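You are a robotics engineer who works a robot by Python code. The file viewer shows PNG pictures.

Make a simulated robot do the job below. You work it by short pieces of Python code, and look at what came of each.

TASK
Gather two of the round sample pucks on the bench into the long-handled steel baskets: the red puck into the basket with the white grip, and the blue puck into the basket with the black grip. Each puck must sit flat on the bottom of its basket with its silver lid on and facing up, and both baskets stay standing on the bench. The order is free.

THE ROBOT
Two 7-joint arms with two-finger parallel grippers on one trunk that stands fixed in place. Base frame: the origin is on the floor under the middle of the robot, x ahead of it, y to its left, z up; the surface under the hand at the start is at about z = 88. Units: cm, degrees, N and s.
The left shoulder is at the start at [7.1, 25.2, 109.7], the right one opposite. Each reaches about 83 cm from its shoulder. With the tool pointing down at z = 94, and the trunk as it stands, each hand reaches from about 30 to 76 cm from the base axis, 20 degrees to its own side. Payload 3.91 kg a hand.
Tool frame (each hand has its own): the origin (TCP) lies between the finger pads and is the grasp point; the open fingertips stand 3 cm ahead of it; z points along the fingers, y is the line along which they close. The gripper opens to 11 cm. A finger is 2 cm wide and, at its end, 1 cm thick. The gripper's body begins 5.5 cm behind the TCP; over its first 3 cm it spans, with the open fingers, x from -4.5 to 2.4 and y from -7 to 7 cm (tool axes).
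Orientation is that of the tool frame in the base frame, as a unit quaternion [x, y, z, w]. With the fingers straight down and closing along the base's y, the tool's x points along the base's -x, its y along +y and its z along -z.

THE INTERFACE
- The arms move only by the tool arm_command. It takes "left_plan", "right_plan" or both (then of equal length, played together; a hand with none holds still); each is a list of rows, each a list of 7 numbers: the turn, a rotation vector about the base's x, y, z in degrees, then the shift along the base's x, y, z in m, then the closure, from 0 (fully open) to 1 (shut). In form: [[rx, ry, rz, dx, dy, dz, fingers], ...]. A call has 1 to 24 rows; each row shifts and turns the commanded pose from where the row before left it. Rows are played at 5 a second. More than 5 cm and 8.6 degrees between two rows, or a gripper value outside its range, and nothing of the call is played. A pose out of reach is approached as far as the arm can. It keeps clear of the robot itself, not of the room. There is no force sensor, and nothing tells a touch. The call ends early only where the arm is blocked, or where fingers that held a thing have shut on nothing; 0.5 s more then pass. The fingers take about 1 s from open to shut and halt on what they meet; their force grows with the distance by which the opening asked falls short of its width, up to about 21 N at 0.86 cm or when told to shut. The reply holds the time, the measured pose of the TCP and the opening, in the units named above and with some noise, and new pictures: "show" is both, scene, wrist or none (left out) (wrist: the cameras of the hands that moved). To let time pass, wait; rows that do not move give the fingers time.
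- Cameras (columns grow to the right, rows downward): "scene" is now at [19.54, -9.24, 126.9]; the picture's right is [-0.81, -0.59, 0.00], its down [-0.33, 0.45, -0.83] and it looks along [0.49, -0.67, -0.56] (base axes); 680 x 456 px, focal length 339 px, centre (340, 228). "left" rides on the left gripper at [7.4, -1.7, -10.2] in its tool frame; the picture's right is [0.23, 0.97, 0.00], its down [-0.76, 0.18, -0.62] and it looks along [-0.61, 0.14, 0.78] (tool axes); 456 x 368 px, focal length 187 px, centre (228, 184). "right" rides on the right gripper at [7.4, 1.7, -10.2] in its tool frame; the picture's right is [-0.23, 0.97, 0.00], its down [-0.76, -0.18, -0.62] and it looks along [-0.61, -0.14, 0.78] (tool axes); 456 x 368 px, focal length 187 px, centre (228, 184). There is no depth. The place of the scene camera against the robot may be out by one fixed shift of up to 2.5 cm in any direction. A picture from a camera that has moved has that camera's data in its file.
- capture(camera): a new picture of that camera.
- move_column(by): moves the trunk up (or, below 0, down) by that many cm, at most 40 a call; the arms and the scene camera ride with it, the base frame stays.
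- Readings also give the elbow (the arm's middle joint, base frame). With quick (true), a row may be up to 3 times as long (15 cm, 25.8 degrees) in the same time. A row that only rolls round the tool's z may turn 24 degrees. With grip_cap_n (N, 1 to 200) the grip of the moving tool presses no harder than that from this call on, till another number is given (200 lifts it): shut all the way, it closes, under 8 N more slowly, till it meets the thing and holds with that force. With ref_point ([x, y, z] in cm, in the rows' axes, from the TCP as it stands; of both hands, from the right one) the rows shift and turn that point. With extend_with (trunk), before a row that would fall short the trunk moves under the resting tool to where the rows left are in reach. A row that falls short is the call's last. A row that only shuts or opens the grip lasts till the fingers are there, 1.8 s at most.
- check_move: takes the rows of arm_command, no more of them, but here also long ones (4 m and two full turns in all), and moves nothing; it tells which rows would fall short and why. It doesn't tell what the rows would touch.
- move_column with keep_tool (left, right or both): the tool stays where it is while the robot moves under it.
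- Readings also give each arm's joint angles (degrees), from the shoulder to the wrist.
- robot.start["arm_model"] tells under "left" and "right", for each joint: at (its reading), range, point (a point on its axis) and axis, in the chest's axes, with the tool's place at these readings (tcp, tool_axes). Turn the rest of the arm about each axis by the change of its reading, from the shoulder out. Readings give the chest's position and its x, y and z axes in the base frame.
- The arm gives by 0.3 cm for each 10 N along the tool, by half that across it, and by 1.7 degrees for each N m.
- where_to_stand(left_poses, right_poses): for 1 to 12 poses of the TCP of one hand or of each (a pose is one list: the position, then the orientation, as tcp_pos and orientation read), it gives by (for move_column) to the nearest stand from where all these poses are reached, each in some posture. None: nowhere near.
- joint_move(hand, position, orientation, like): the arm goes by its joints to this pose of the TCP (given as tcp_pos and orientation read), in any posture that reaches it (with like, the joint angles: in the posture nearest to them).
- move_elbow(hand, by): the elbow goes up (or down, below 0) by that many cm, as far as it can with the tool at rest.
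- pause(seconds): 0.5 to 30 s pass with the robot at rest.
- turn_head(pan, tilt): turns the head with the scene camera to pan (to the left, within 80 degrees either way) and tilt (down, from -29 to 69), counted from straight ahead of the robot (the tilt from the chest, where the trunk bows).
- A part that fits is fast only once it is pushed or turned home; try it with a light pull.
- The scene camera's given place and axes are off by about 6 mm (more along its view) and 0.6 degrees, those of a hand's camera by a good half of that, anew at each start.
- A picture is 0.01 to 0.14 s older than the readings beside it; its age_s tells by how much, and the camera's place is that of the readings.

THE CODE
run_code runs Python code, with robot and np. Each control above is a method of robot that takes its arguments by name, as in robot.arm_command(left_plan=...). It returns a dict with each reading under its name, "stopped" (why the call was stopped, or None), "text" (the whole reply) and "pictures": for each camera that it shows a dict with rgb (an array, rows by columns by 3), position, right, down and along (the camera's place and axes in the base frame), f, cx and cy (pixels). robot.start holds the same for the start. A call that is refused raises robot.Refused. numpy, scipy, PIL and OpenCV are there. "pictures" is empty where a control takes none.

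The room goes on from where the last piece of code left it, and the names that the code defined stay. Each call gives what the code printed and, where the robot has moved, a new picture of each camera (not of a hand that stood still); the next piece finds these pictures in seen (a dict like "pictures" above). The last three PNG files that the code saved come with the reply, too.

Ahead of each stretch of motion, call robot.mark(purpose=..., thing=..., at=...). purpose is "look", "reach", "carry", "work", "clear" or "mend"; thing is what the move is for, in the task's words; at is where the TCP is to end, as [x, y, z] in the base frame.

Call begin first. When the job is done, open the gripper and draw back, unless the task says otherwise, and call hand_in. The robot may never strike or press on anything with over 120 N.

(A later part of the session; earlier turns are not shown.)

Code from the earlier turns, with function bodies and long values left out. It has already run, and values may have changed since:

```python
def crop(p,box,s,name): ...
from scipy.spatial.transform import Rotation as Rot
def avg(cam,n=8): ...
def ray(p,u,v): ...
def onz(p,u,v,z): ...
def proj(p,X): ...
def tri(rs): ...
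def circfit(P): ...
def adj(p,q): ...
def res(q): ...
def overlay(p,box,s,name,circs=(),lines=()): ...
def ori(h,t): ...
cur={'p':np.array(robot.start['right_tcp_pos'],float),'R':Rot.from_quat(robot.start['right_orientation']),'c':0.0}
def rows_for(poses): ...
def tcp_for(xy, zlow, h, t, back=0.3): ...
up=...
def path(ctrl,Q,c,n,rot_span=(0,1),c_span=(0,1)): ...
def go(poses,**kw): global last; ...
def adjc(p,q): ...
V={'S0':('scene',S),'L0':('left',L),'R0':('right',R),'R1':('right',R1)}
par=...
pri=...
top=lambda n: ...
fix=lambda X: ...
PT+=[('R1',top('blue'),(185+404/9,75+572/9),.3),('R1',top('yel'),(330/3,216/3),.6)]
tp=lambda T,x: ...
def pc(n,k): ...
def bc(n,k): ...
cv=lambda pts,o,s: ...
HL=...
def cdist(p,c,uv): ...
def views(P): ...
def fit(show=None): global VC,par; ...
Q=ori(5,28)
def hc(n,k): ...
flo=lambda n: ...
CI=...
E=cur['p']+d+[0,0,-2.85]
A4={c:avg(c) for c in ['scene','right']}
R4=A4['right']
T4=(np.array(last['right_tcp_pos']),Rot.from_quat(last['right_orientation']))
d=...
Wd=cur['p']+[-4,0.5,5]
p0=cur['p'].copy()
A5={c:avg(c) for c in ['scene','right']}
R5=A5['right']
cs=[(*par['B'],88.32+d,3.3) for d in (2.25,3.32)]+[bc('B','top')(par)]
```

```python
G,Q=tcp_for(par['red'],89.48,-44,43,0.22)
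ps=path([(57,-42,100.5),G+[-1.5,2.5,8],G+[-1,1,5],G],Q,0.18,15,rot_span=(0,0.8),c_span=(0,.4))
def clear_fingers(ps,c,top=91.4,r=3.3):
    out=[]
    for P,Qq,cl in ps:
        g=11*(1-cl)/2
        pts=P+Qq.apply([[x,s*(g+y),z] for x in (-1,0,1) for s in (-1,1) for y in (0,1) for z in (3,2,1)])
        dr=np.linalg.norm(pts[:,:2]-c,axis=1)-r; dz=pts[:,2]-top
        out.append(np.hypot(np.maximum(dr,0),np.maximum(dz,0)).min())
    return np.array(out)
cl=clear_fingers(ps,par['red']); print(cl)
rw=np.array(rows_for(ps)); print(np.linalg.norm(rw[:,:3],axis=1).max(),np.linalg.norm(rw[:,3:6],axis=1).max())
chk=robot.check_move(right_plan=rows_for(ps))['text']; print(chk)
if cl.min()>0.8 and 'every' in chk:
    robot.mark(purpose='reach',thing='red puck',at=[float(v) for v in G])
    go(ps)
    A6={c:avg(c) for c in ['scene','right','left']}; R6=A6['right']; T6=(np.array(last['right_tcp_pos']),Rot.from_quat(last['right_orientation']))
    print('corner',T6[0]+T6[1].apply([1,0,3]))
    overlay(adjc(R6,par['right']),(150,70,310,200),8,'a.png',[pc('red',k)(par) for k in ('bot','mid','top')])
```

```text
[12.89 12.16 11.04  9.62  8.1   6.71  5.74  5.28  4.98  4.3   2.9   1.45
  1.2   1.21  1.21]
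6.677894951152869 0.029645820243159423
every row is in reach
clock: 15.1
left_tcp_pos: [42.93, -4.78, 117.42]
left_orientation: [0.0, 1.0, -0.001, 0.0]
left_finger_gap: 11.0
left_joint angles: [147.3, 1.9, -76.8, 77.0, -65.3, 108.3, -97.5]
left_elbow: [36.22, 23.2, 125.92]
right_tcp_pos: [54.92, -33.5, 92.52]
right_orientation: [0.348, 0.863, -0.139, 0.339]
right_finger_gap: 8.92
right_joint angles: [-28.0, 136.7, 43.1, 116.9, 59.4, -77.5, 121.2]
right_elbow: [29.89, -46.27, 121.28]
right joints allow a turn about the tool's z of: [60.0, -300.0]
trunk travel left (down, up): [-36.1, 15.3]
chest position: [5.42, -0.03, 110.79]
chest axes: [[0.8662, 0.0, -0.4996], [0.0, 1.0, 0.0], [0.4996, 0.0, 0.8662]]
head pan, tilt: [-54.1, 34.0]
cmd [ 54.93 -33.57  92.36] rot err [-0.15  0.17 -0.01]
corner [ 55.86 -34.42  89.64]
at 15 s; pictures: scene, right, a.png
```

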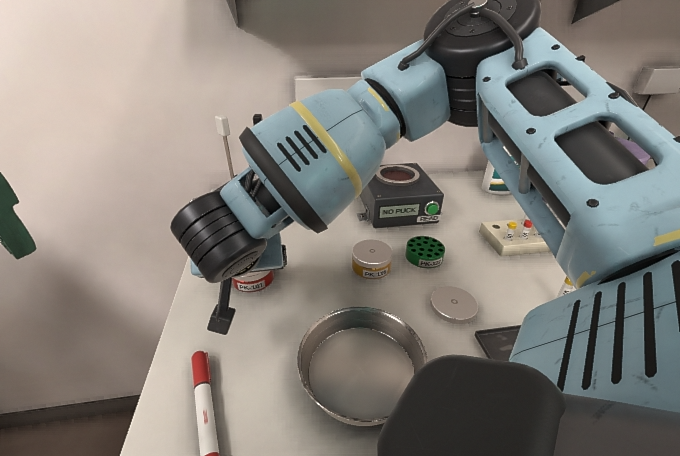

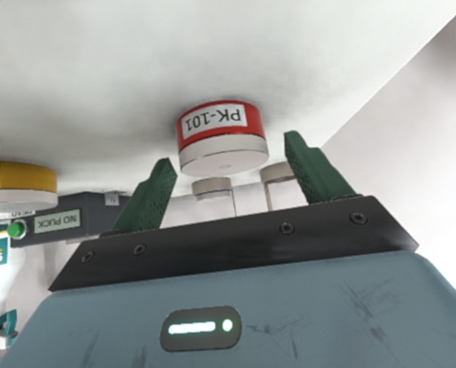

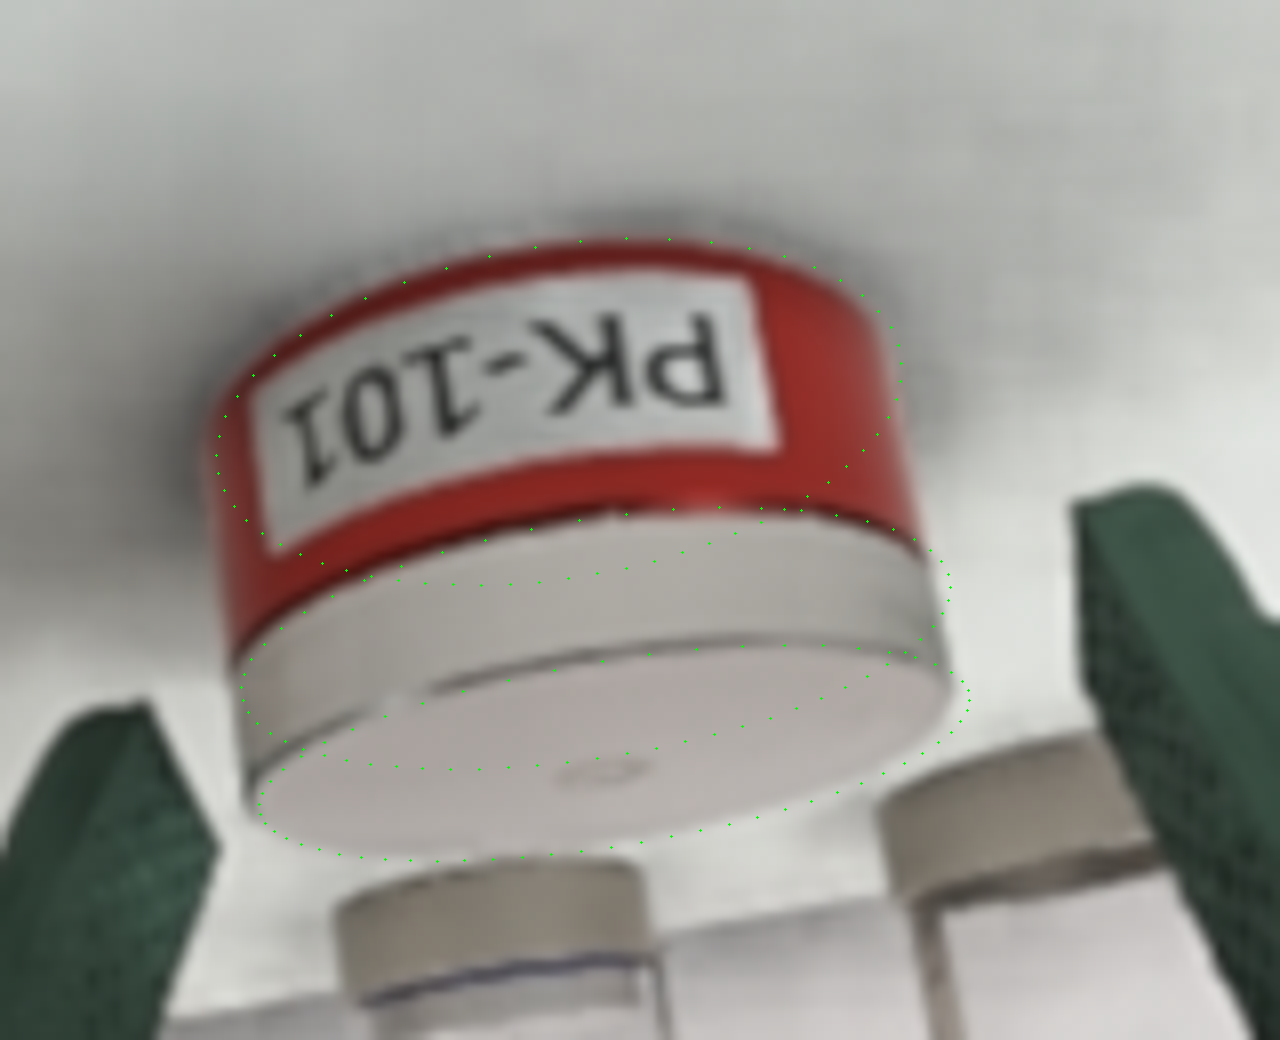

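```python
G2=cur['p']+Q.apply([0,-0.15,0])+[0,0,-0.13]
robot.mark(purpose='reach',thing='red puck',at=[float(v) for v in G2])
go([(G2,Q,0.28),(G2,Q,1.0)])
A7={c:avg(c) for c in ['right','left']}; R7=A7['right']; T7=(np.array(last['right_tcp_pos']),Rot.from_quat(last['right_orientation']))
print('corner',T7[0]+T7[1].apply([1,0,3]))
crop(R7,(150,70,310,200),8,'a.png')
crop(A7['left'],(0,0,200,230),5,'b.png')
```

```text
clock: 16.2
left_tcp_pos: [42.92, -4.78, 117.42]
left_orientation: [0.0, 1.0, -0.001, 0.0]
left_finger_gap: 11.0
left_joint angles: [147.3, 1.9, -76.8, 77.0, -65.3, 108.3, -97.5]
left_elbow: [36.22, 23.2, 125.92]
right_tcp_pos: [54.86, -33.67, 92.51]
right_orientation: [0.348, 0.863, -0.138, 0.339]
right_finger_gap: 6.62
right_joint angles: [-28.0, 136.6, 43.0, 117.1, 59.1, -77.5, 121.3]
right_elbow: [30.09, -46.58, 121.27]
right joints allow a turn about the tool's z of: [60.0, -300.0]
trunk travel left (down, up): [-36.1, 15.3]
chest position: [5.41, -0.03, 110.79]
chest axes: [[0.8663, 0.0, -0.4996], [0.0, 1.0, 0.0], [0.4996, 0.0, 0.8663]]
head pan, tilt: [-54.1, 34.0]
cmd [ 54.82 -33.68  92.23] rot err [-0.05  0.13  0.03]
corner [ 55.8  -34.59  89.63]
at 16 s; pictures: scene, right, a.png, b.png
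```

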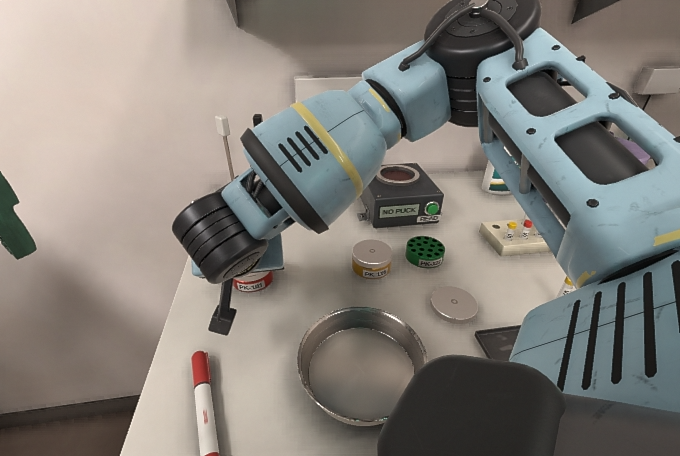

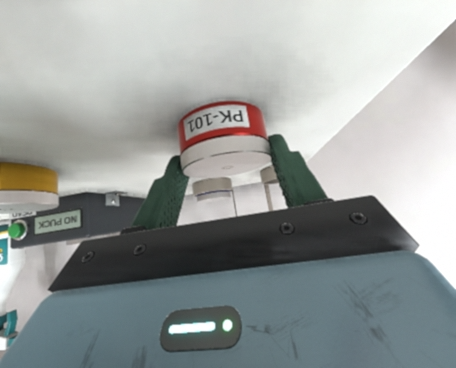

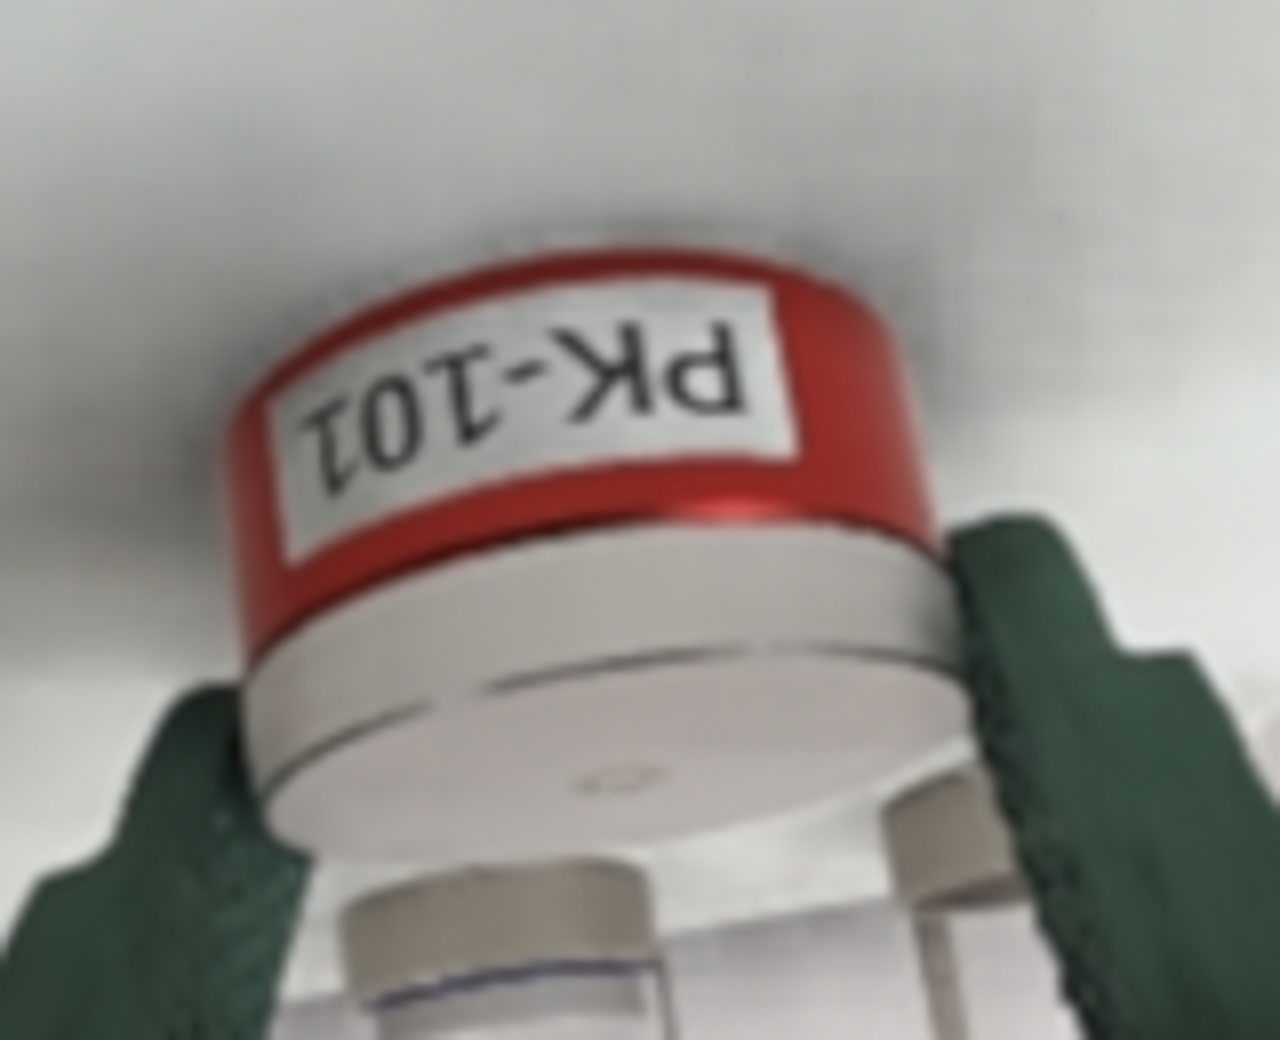

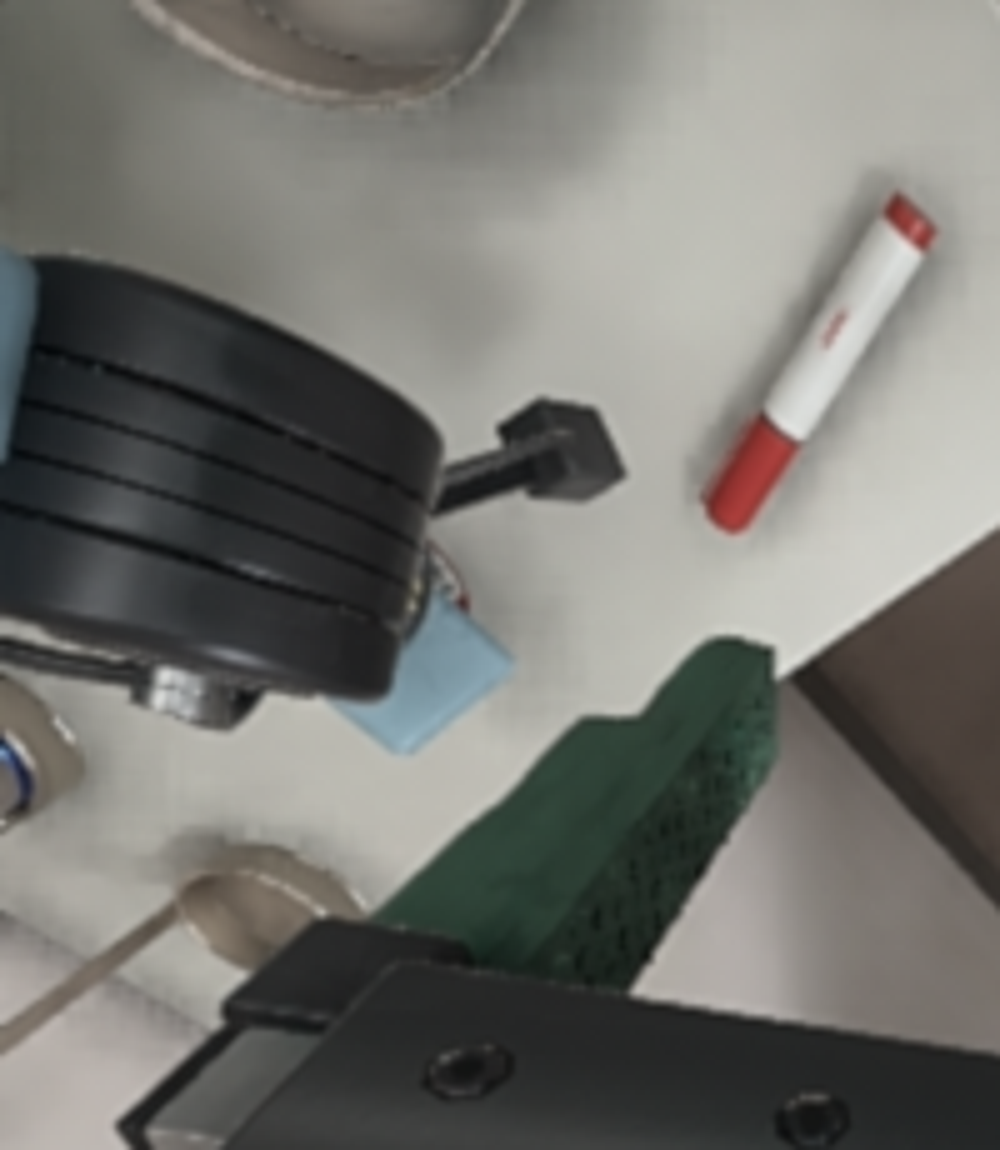

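```python
offR=T7[1].inv().apply(np.r_[par['red'],par['zt']]-T7[0]); print(offR); offR[1]=0
H=np.r_[par['W']+[-0.3,0.4],91.7]-Q.apply(offR)
ps=path([cur['p']+[0,0,7],H+[-4,3,3],H],Q,1.0,14)
chk=robot.check_move(right_plan=rows_for(ps+[(H+[.5,-.5,-1],Q,1),(H+[.5,-.5,-3],Q,1)]))['text']; print(chk)
if 'every' in chk:
    robot.mark(purpose='carry',thing='red puck',at=[float(v) for v in np.r_[par['W'],88.8]-Q.apply(offR)])
    go(ps)
    A8={c:avg(c) for c in ['scene','right','left']}; R8=A8['right']; T8=(np.array(last['right_tcp_pos']),Rot.from_quat(last['right_orientation']))
    pk=T8[0]+T8[1].apply(offR)
    overlay(adjc(R8,par['right']),(150,40,300,200),7,'a.png',[(*pk[:2],pk[2]+d,3.3) for d in (0,3.3)]+[bc('W',k)(par) for k in ('bot','top')])
    crop(R8,(150,40,300,200),8,'b.png')
    crop(A8['scene'],(180,150,270,240),12,'c.png')
```

```text
[1.95 0.13 4.32]
every row is in reach
clock: 19.5
left_tcp_pos: [42.94, -4.79, 117.41]
left_orientation: [0.0, 1.0, -0.001, 0.0]
left_finger_gap: 11.0
left_joint angles: [147.3, 1.9, -76.8, 77.0, -65.2, 108.4, -97.5]
left_elbow: [36.22, 23.2, 125.92]
right_tcp_pos: [74.32, -42.41, 96.39]
right_orientation: [0.348, 0.863, -0.138, 0.339]
right_finger_gap: 6.62
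right_joint angles: [-43.8, 147.0, 56.5, 60.0, 70.9, -62.6, 80.1]
right_elbow: [35.68, -41.46, 116.62]
right joints allow a turn about the tool's z of: [90.0, -250.0]
trunk travel left (down, up): [-36.1, 15.3]
chest position: [5.44, -0.04, 110.74]
chest axes: [[0.8659, 0.0, -0.5003], [0.0, 1.0, 0.0001], [0.5003, 0.0, 0.8659]]
head pan, tilt: [-54.1, 34.0]
cmd [ 74.43 -42.44  96.19] rot err [-0.05  0.13  0.03]
at 19 s; pictures: scene, right, a.png, b.png, c.png
```

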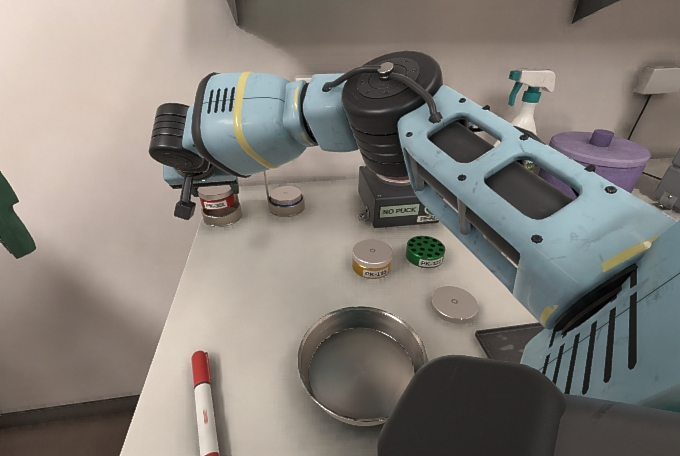

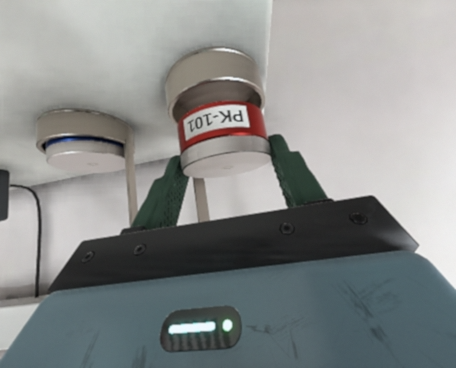

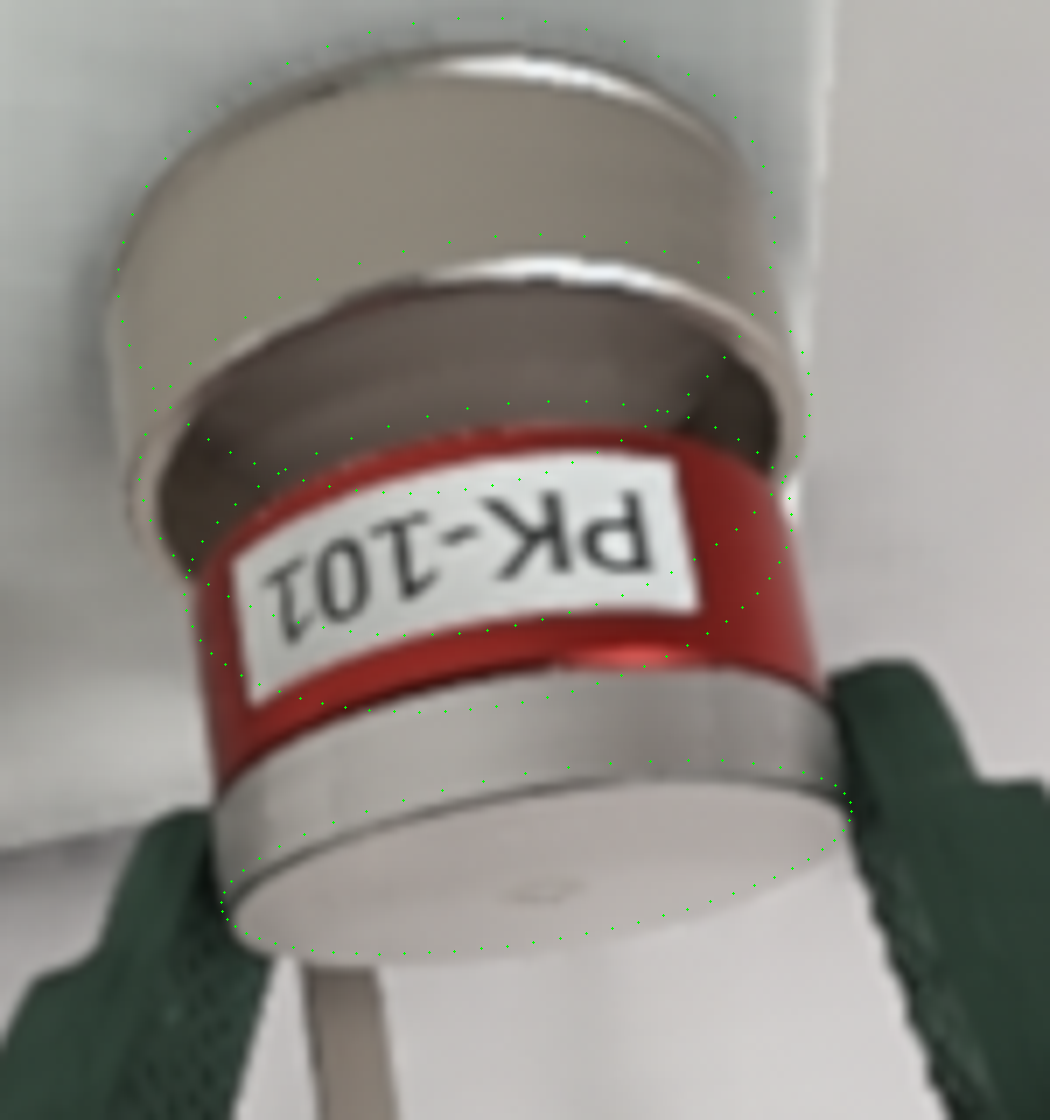

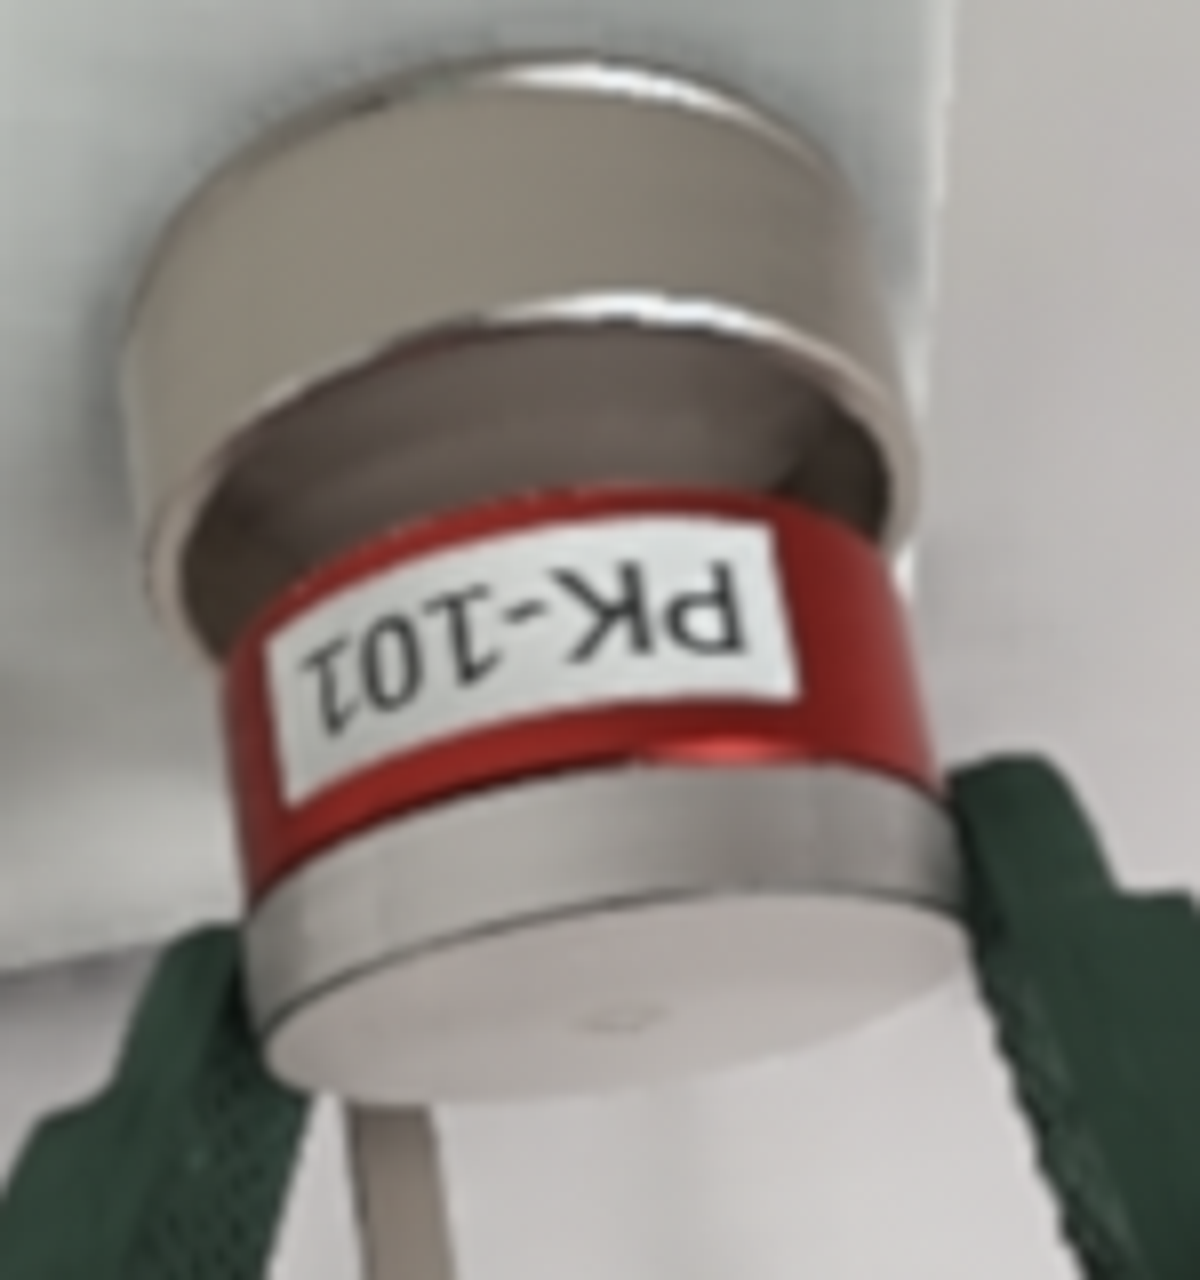

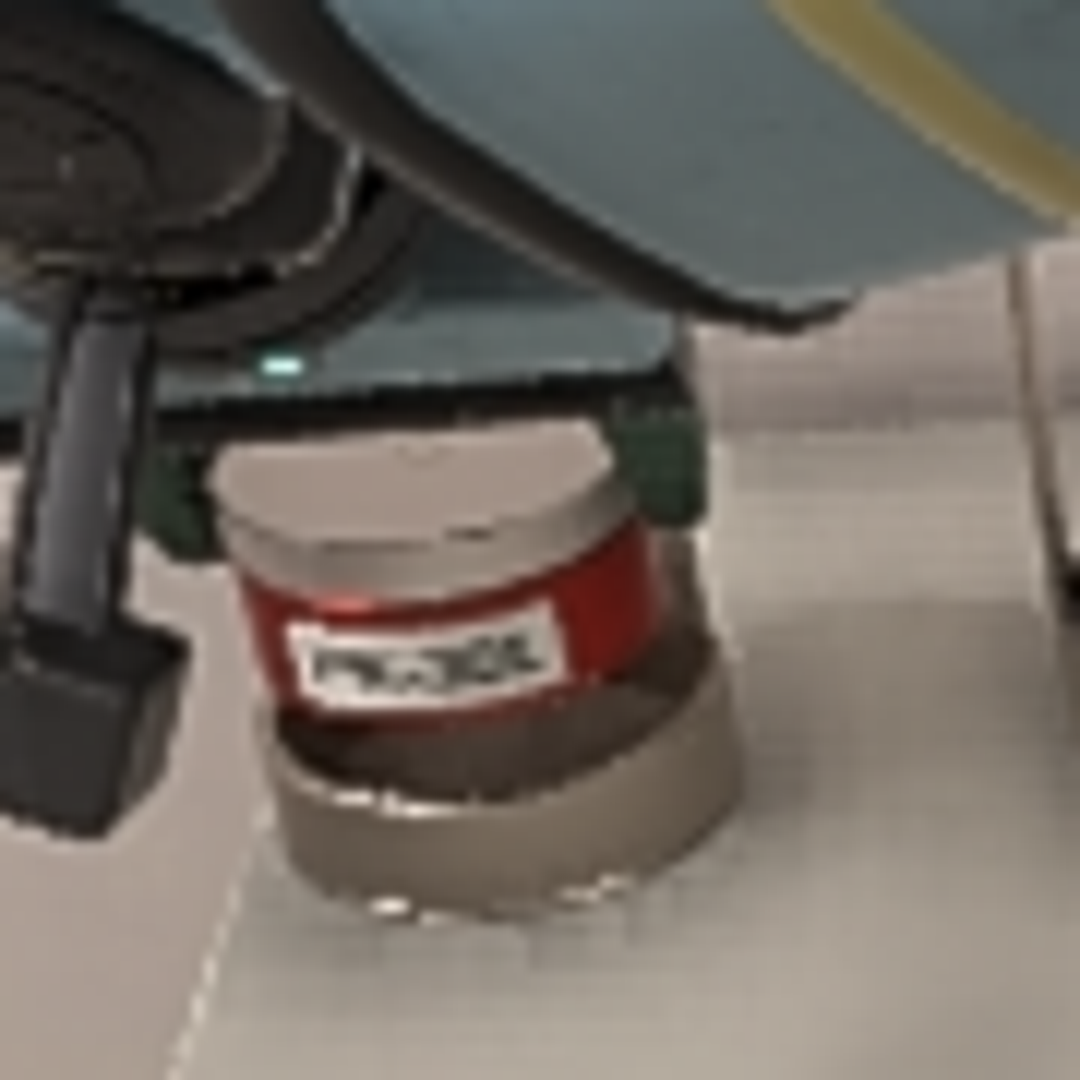

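```python
V['R8']=('right',R8); V['S8']=('scene',A8['scene']); V['R6']=('right',R6)
for k in ('R8','R6'):
    par['v'+k]=np.zeros(6); pri['v'+k]=np.array([.06,.06,.06,.12,.12,.12])
par['h8']=pk.copy(); par['ch']=np.array([.05,.03]); pri['ch']=np.array([.15,.1])
o=(150,40)
CI+=[('R8',hc('h8','bot'),cv([(235,645),(300,585),(400,535),(520,497),(640,483),(760,495),(840,522),(880,555)],o,8),.5),
('R8',hc('h8','mid'),cv([(260,905),(320,862),(420,818),(540,783),(640,765),(800,758),(880,770),(935,795)],o,8),.5),
('R8',hc('h8','top'),cv([(262,1050),(310,1093),(400,1106),(520,1100),(660,1078),(800,1040),(920,988),(968,935)],o,8),.6),
('R8',bc('W','bot'),cv([(140,290),(200,198),(300,120),(420,68),(560,48),(680,65),(780,120),(845,200)],o,8),.7),
('R8',bc('W','in'),cv([(212,650),(180,570),(215,480),(300,395),(420,340),(540,320),(660,322),(780,352),(860,415),(890,490),(882,540)],o,8),.5),
('R8',bc('W','top'),cv([(143,580),(170,640),(920,490),(908,540)],o,8),.4),
('S8',hc('h8','bot'),cv([(285,700),(350,728),(440,732),(540,712),(620,675),(665,620)],(180,150),12),.5),
('S8',hc('h8','mid'),cv([(250,578),(320,597),(420,602),(520,585),(600,552),(635,520)],(180,150),12),.4),
('S8',bc('W','in'),cv([(278,735),(330,780),(440,803),(550,788),(650,738),(712,665)],(180,150),12),.4),
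('R6',pc('red','bot'),cv([(220,395),(290,332),(400,280),(520,248),(640,237),(760,255),(840,290),(875,325)],(150,70),8),.5),
('R6',pc('red','mid'),cv([(245,660),(300,618),(420,562),(540,530),(660,515),(800,513),(870,527),(915,552)],(150,70),8),.5),
('R6',pc('red','top'),cv([(248,805),(300,848),(420,862),(600,843),(780,795),(900,742),(952,690)],(150,70),8),.6),
('R6',bc('W','bot'),cv([(885,805),(960,765),(1080,733)],(150,70),8),.7),
('R6',bc('B','bot'),cv([(335,915),(420,875),(540,855),(630,865)],(150,70),8),.7)]
PT+=[('R8',lambda P:P['h8']+[0,0,P['pd'][1]],(150+622/8,40+1019/8),.4),('R6',top('red'),(150+603/8,70+773/8),.4)]
HL+=[('R8','W',0,cv([(390,1115),(411,1270)],o,8)),('R6','W',0,cv([(928,930),(947,1030)],(150,70),8))]
def chamf(f):
    def g(P):
        x,y,z,r=f(P)
        if abs(z-P['zt'][0])<1e-9: return (x,y,z+P['ch'][0],r-P['ch'][0])
        if abs(r-P['pd'][0]+.03)<1e-9: return (x,y,z,r+.03-P['ch'][1])
        return (x,y,z,r)
    return g
CI=[(v,chamf(f),uv,s) for v,f,uv,s in CI]
fit()
print('offset basket - puck',par['W']-par['h8'][:2],'puck in tool',T8[1].inv().apply(par['h8']-T8[0]),'(blue was)',par['B']-par['h3'][:2])
overlay(VC['R8'],(150,40,300,200),7,'a.png',[hc('h8',k)(par) for k in ('bot','mid','top')]+[bc('W',k)(par) for k in ('bot','in')])
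```

```text
scene [-0.14  0.75  0.49  0.33 -0.25  0.02] +- [0.14 0.13 0.14 0.13 0.13 0.11]
left [ 0.12  0.03 -0.25 -0.13 -0.21  0.  ] +- [0.17 0.18 0.23 0.19 0.19 0.18]
right [ 0.08  0.01  0.35 -0.09  0.23  0.12] +- [0.05 0.05 0.07 0.1  0.1  0.12]
red [ 56.05 -34.65] +- [0.06 0.04]
blue [ 49.81 -42.52] +- [0.05 0.03]
yel [ 41.92 -48.69] +- [0.05 0.05]
lid [ 27.06 -47.95  89.04] +- [0.07 0.1  0.14]
W [ 75.67 -43.88] +- [0.08 0.05]
B [ 67.33 -54.6 ] +- [0.07 0.05]
zt [88.] +- [0.05]
pd [3.33 3.36 2.32] +- [0.02 0.02 0.02]
bd [3.85 2.38 3.56] +- [0.02 0.04 0.02]
ha [-96.62  39.78   3.85] +- [0.9  0.85 0.05]
vR0 [ 0.   -0.01  0.    0.02 -0.   -0.  ] +- [0.04 0.04 0.04 0.07 0.07 0.08]
vR1 [-0.02  0.04  0.01 -0.06 -0.02 -0.07] +- [0.03 0.04 0.04 0.07 0.07 0.09]
vR3 [ 0.01  0.   -0.02  0.03  0.04 -0.  ] +- [0.04 0.03 0.04 0.08 0.08 0.08]
h3 [ 67.08 -54.78  91.73] +- [0.07 0.05 0.06]
fl [0.48] +- [0.08]
vR8 [-0.05 -0.12  0.03  0.05 -0.02  0.12] +- [0.06 0.06 0.05 0.12 0.12 0.14]
vR6 [ 0.1   0.02 -0.02 -0.07  0.01  0.07] +- [0.06 0.04 0.05 0.1  0.1  0.13]
h8 [ 75.47 -43.53  91.85] +- [0.08 0.07 0.07]
ch [0.11 0.06] +- [0.02 0.02]
rms 0.8180156096009531 [0.7 0.7 0.9 0.3 0.9 0.5 2.  1.6 0.7 0.3 0.9 0.7 0.4 0.4 0.2 0.7 0.3 0.4
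 0.2 0.1 0.2 0.5 0.5 0.3 0.8 0.3 1.5 0.9 0.9 1.1 1.1 0.9 0.7 0.5 0.7 2.6
 1.6 1.3 2.1 1.  0.6 1.2 0.8 0.6 0.9 0.7 1.8 1.3 1.3 1.1 0.9 2.3 0.8 1.4
 2.2 1.2 0.7 1.  1.1 1.5 0.6 0.9 2.  1.7 2.5 2.1 2.7 0.5 1.8 0.5 1.1 0.8
 1.  1.3 1.  1.3 1.5 1.2 2.  1.2 1.3 1.1 1.5 1.1 1.4 2.3 0.9 0.6 0.1 1.3
 0.2 0.3 1.3 0.8 0.1 0.2]
offset basket - puck [ 0.21 -0.35] puck in tool [1.92 0.   4.42] (blue was) [0.25 0.18]
at 19 s; pictures: a.png
```

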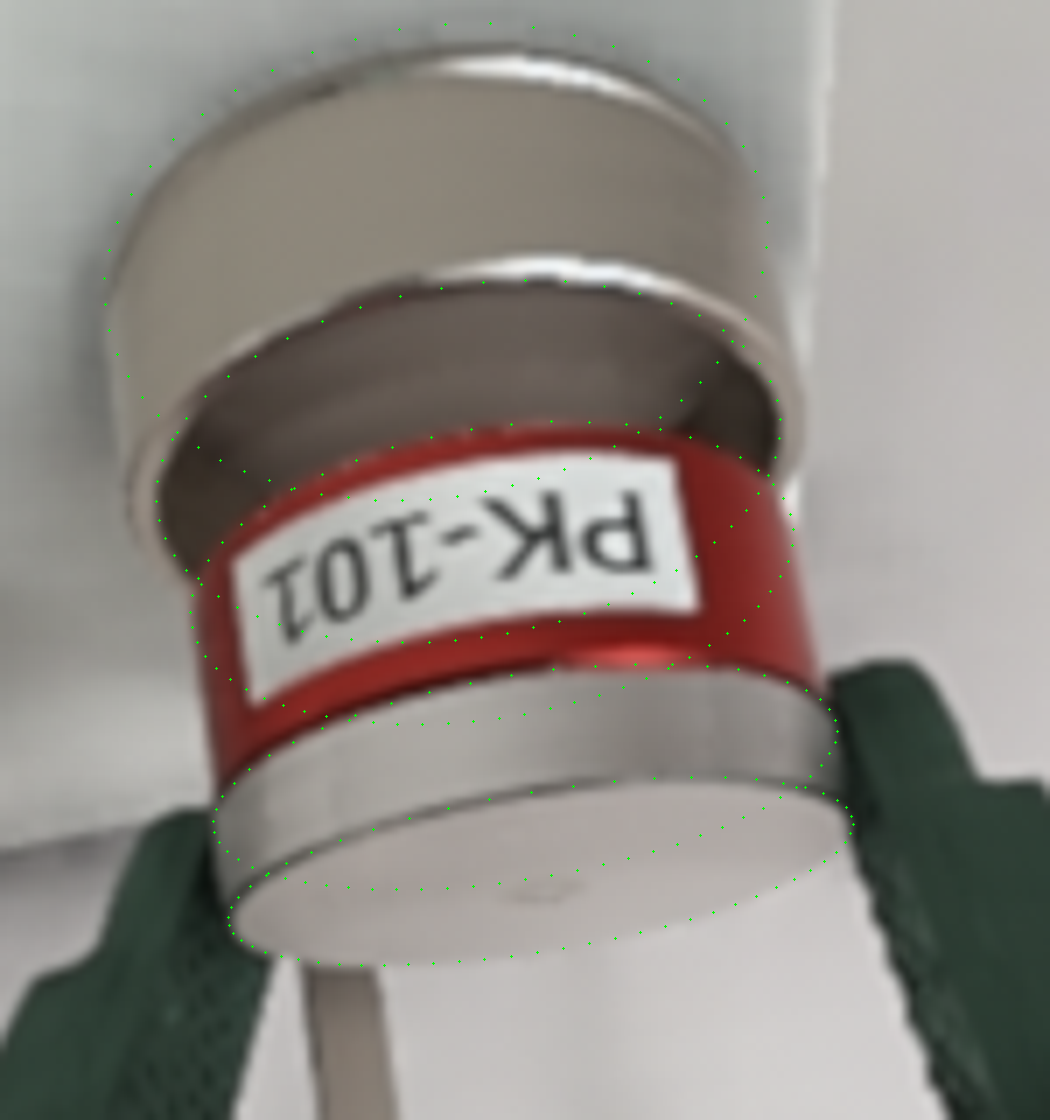

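```python
d=np.array([0.25,-0.37,0]); goal=T8[0]+d
robot.mark(purpose='carry',thing='red puck',at=[float(v) for v in cur['p']+d+[0,0,-2.96]])
go(path([cur['p']+d+[0,0,-0.4],cur['p']+d+[0,0,-1.25]],Q,1.0,4))
T9=(np.array(last['right_tcp_pos']),Rot.from_quat(last['right_orientation'])); print('left to go',goal-T9[0])
A9={c:avg(c) for c in ['scene','right']}
crop(A9['right'],(150,40,300,200),7,'a.png'); crop(A9['scene'],(180,150,270,240),12,'c.png')
```

```text
clock: 20.6
left_tcp_pos: [42.95, -4.79, 117.41]
left_orientation: [0.0, 1.0, -0.001, 0.0]
left_finger_gap: 11.0
left_joint angles: [147.2, 1.9, -76.8, 77.0, -65.3, 108.3, -97.5]
left_elbow: [36.22, 23.2, 125.92]
right_tcp_pos: [74.64, -42.98, 94.91]
right_orientation: [0.348, 0.863, -0.138, 0.339]
right_finger_gap: 6.62
right_joint angles: [-46.9, 146.9, 59.2, 58.0, 68.7, -62.2, 79.4]
right_elbow: [36.25, -41.07, 115.01]
right joints allow a turn about the tool's z of: [100.0, -250.0]
trunk travel left (down, up): [-36.1, 15.3]
chest position: [5.43, -0.04, 110.8]
chest axes: [[0.8662, 0.0001, -0.4996], [0.0, 1.0, 0.0001], [0.4996, -0.0001, 0.8662]]
head pan, tilt: [-54.1, 34.0]
cmd [ 74.68 -42.81  94.94] rot err [-0.05  0.13  0.03]
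left to go [-0.07  0.2   1.48]
at 21 s; pictures: scene, right, a.png, c.png
```

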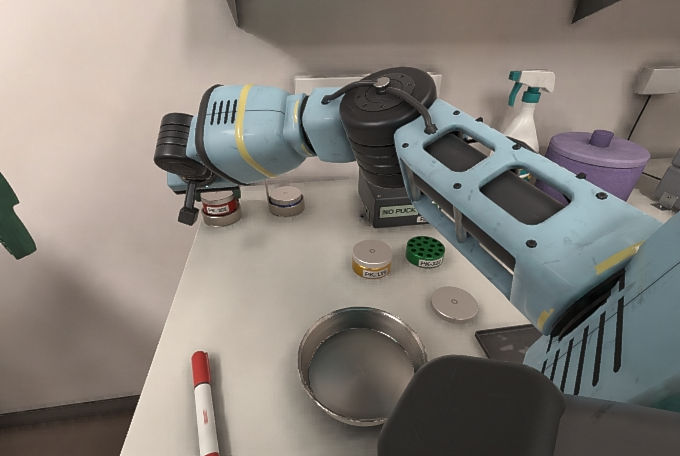

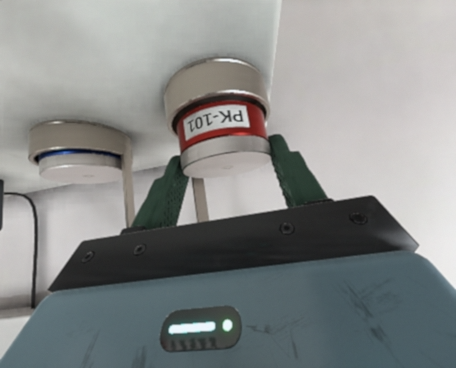

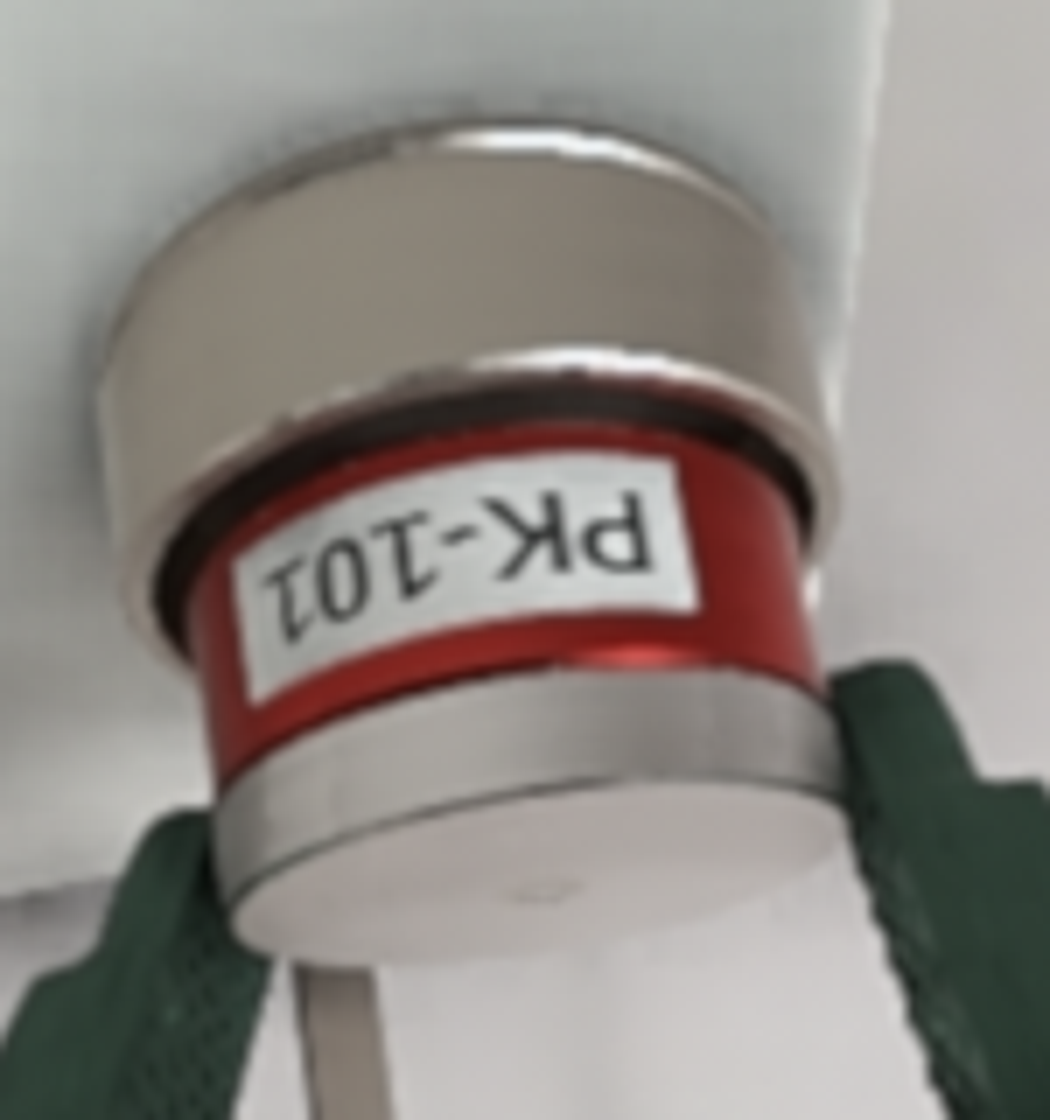

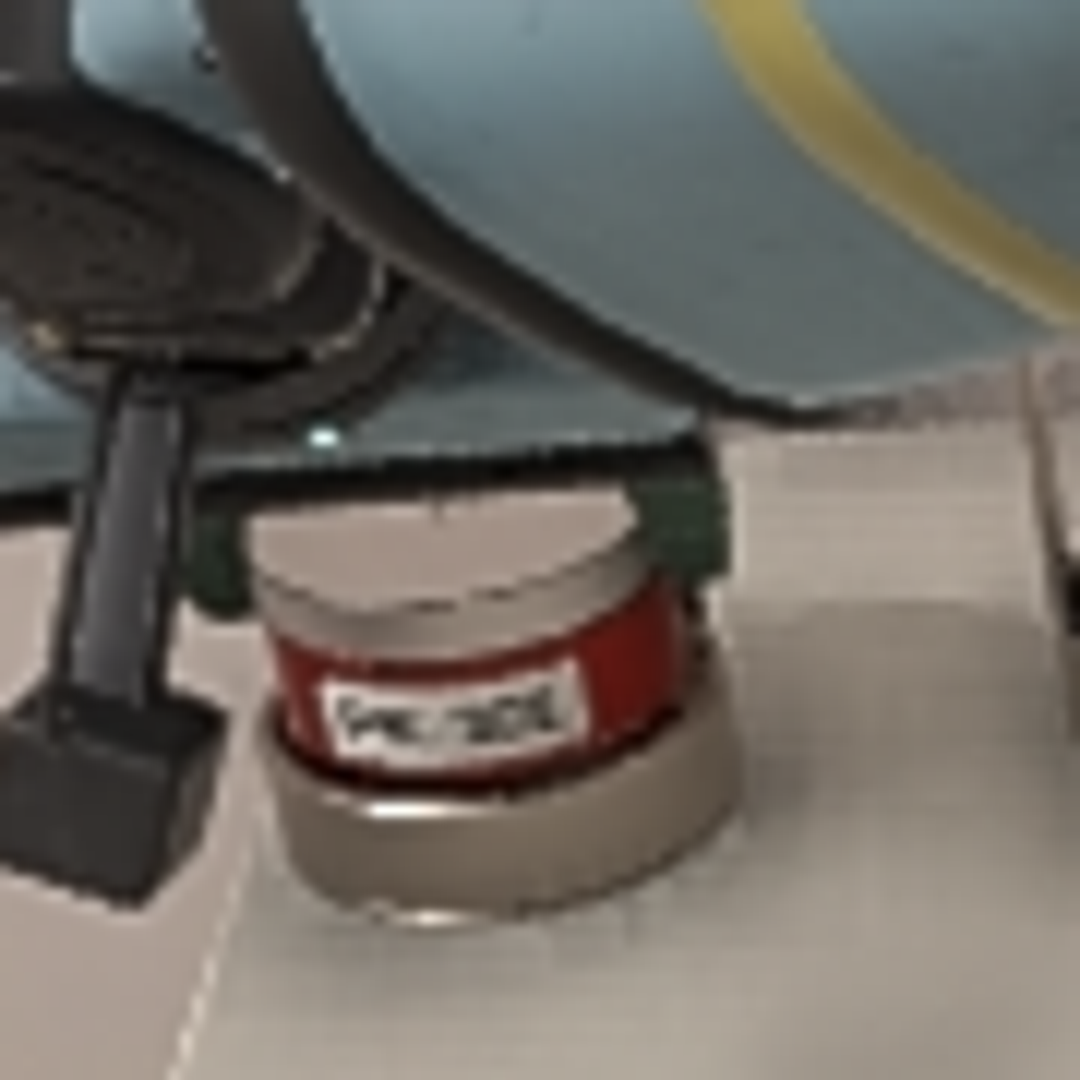

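```python
d=np.array([-0.07,0.12,0]); E=cur['p']+d+[0,0,-1.5]
robot.mark(purpose='carry',thing='red puck',at=[float(v) for v in E])
go(path([cur['p']+d+[0,0,-0.2],E],Q,1.0,5))
T10=(np.array(last['right_tcp_pos']),Rot.from_quat(last['right_orientation'])); print('corner',T10[0]+T10[1].apply([1,0,3]),goal-T10[0])
A10={c:avg(c) for c in ['scene','right']}
crop(A10['right'],(150,40,300,200),7,'a.png'); crop(A10['scene'],(180,150,270,240),12,'c.png')
```

```text
clock: 21.8
left_tcp_pos: [42.95, -4.79, 117.41]
left_orientation: [0.0, 1.0, -0.001, 0.0]
left_finger_gap: 11.0
left_joint angles: [147.2, 1.9, -76.8, 77.0, -65.3, 108.3, -97.5]
left_elbow: [36.22, 23.2, 125.92]
right_tcp_pos: [74.55, -42.71, 93.44]
right_orientation: [0.349, 0.862, -0.138, 0.34]
right_finger_gap: 6.62
right_joint angles: [-48.1, 147.0, 58.6, 58.5, 67.9, -61.2, 81.1]
right_elbow: [36.05, -41.12, 114.54]
right joints allow a turn about the tool's z of: [90.0, -250.0]
trunk travel left (down, up): [-36.1, 15.3]
chest position: [5.43, -0.04, 110.8]
chest axes: [[0.8662, 0.0001, -0.4996], [0.0, 1.0, 0.0001], [0.4996, -0.0001, 0.8662]]
head pan, tilt: [-54.1, 34.0]
cmd [ 74.61 -42.69  93.44] rot err [-0.07 -0.02 -0.1 ]
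corner [ 75.5  -43.63  90.57] [ 0.02 -0.07  2.95]
at 22 s; pictures: scene, right, a.png, c.png
```

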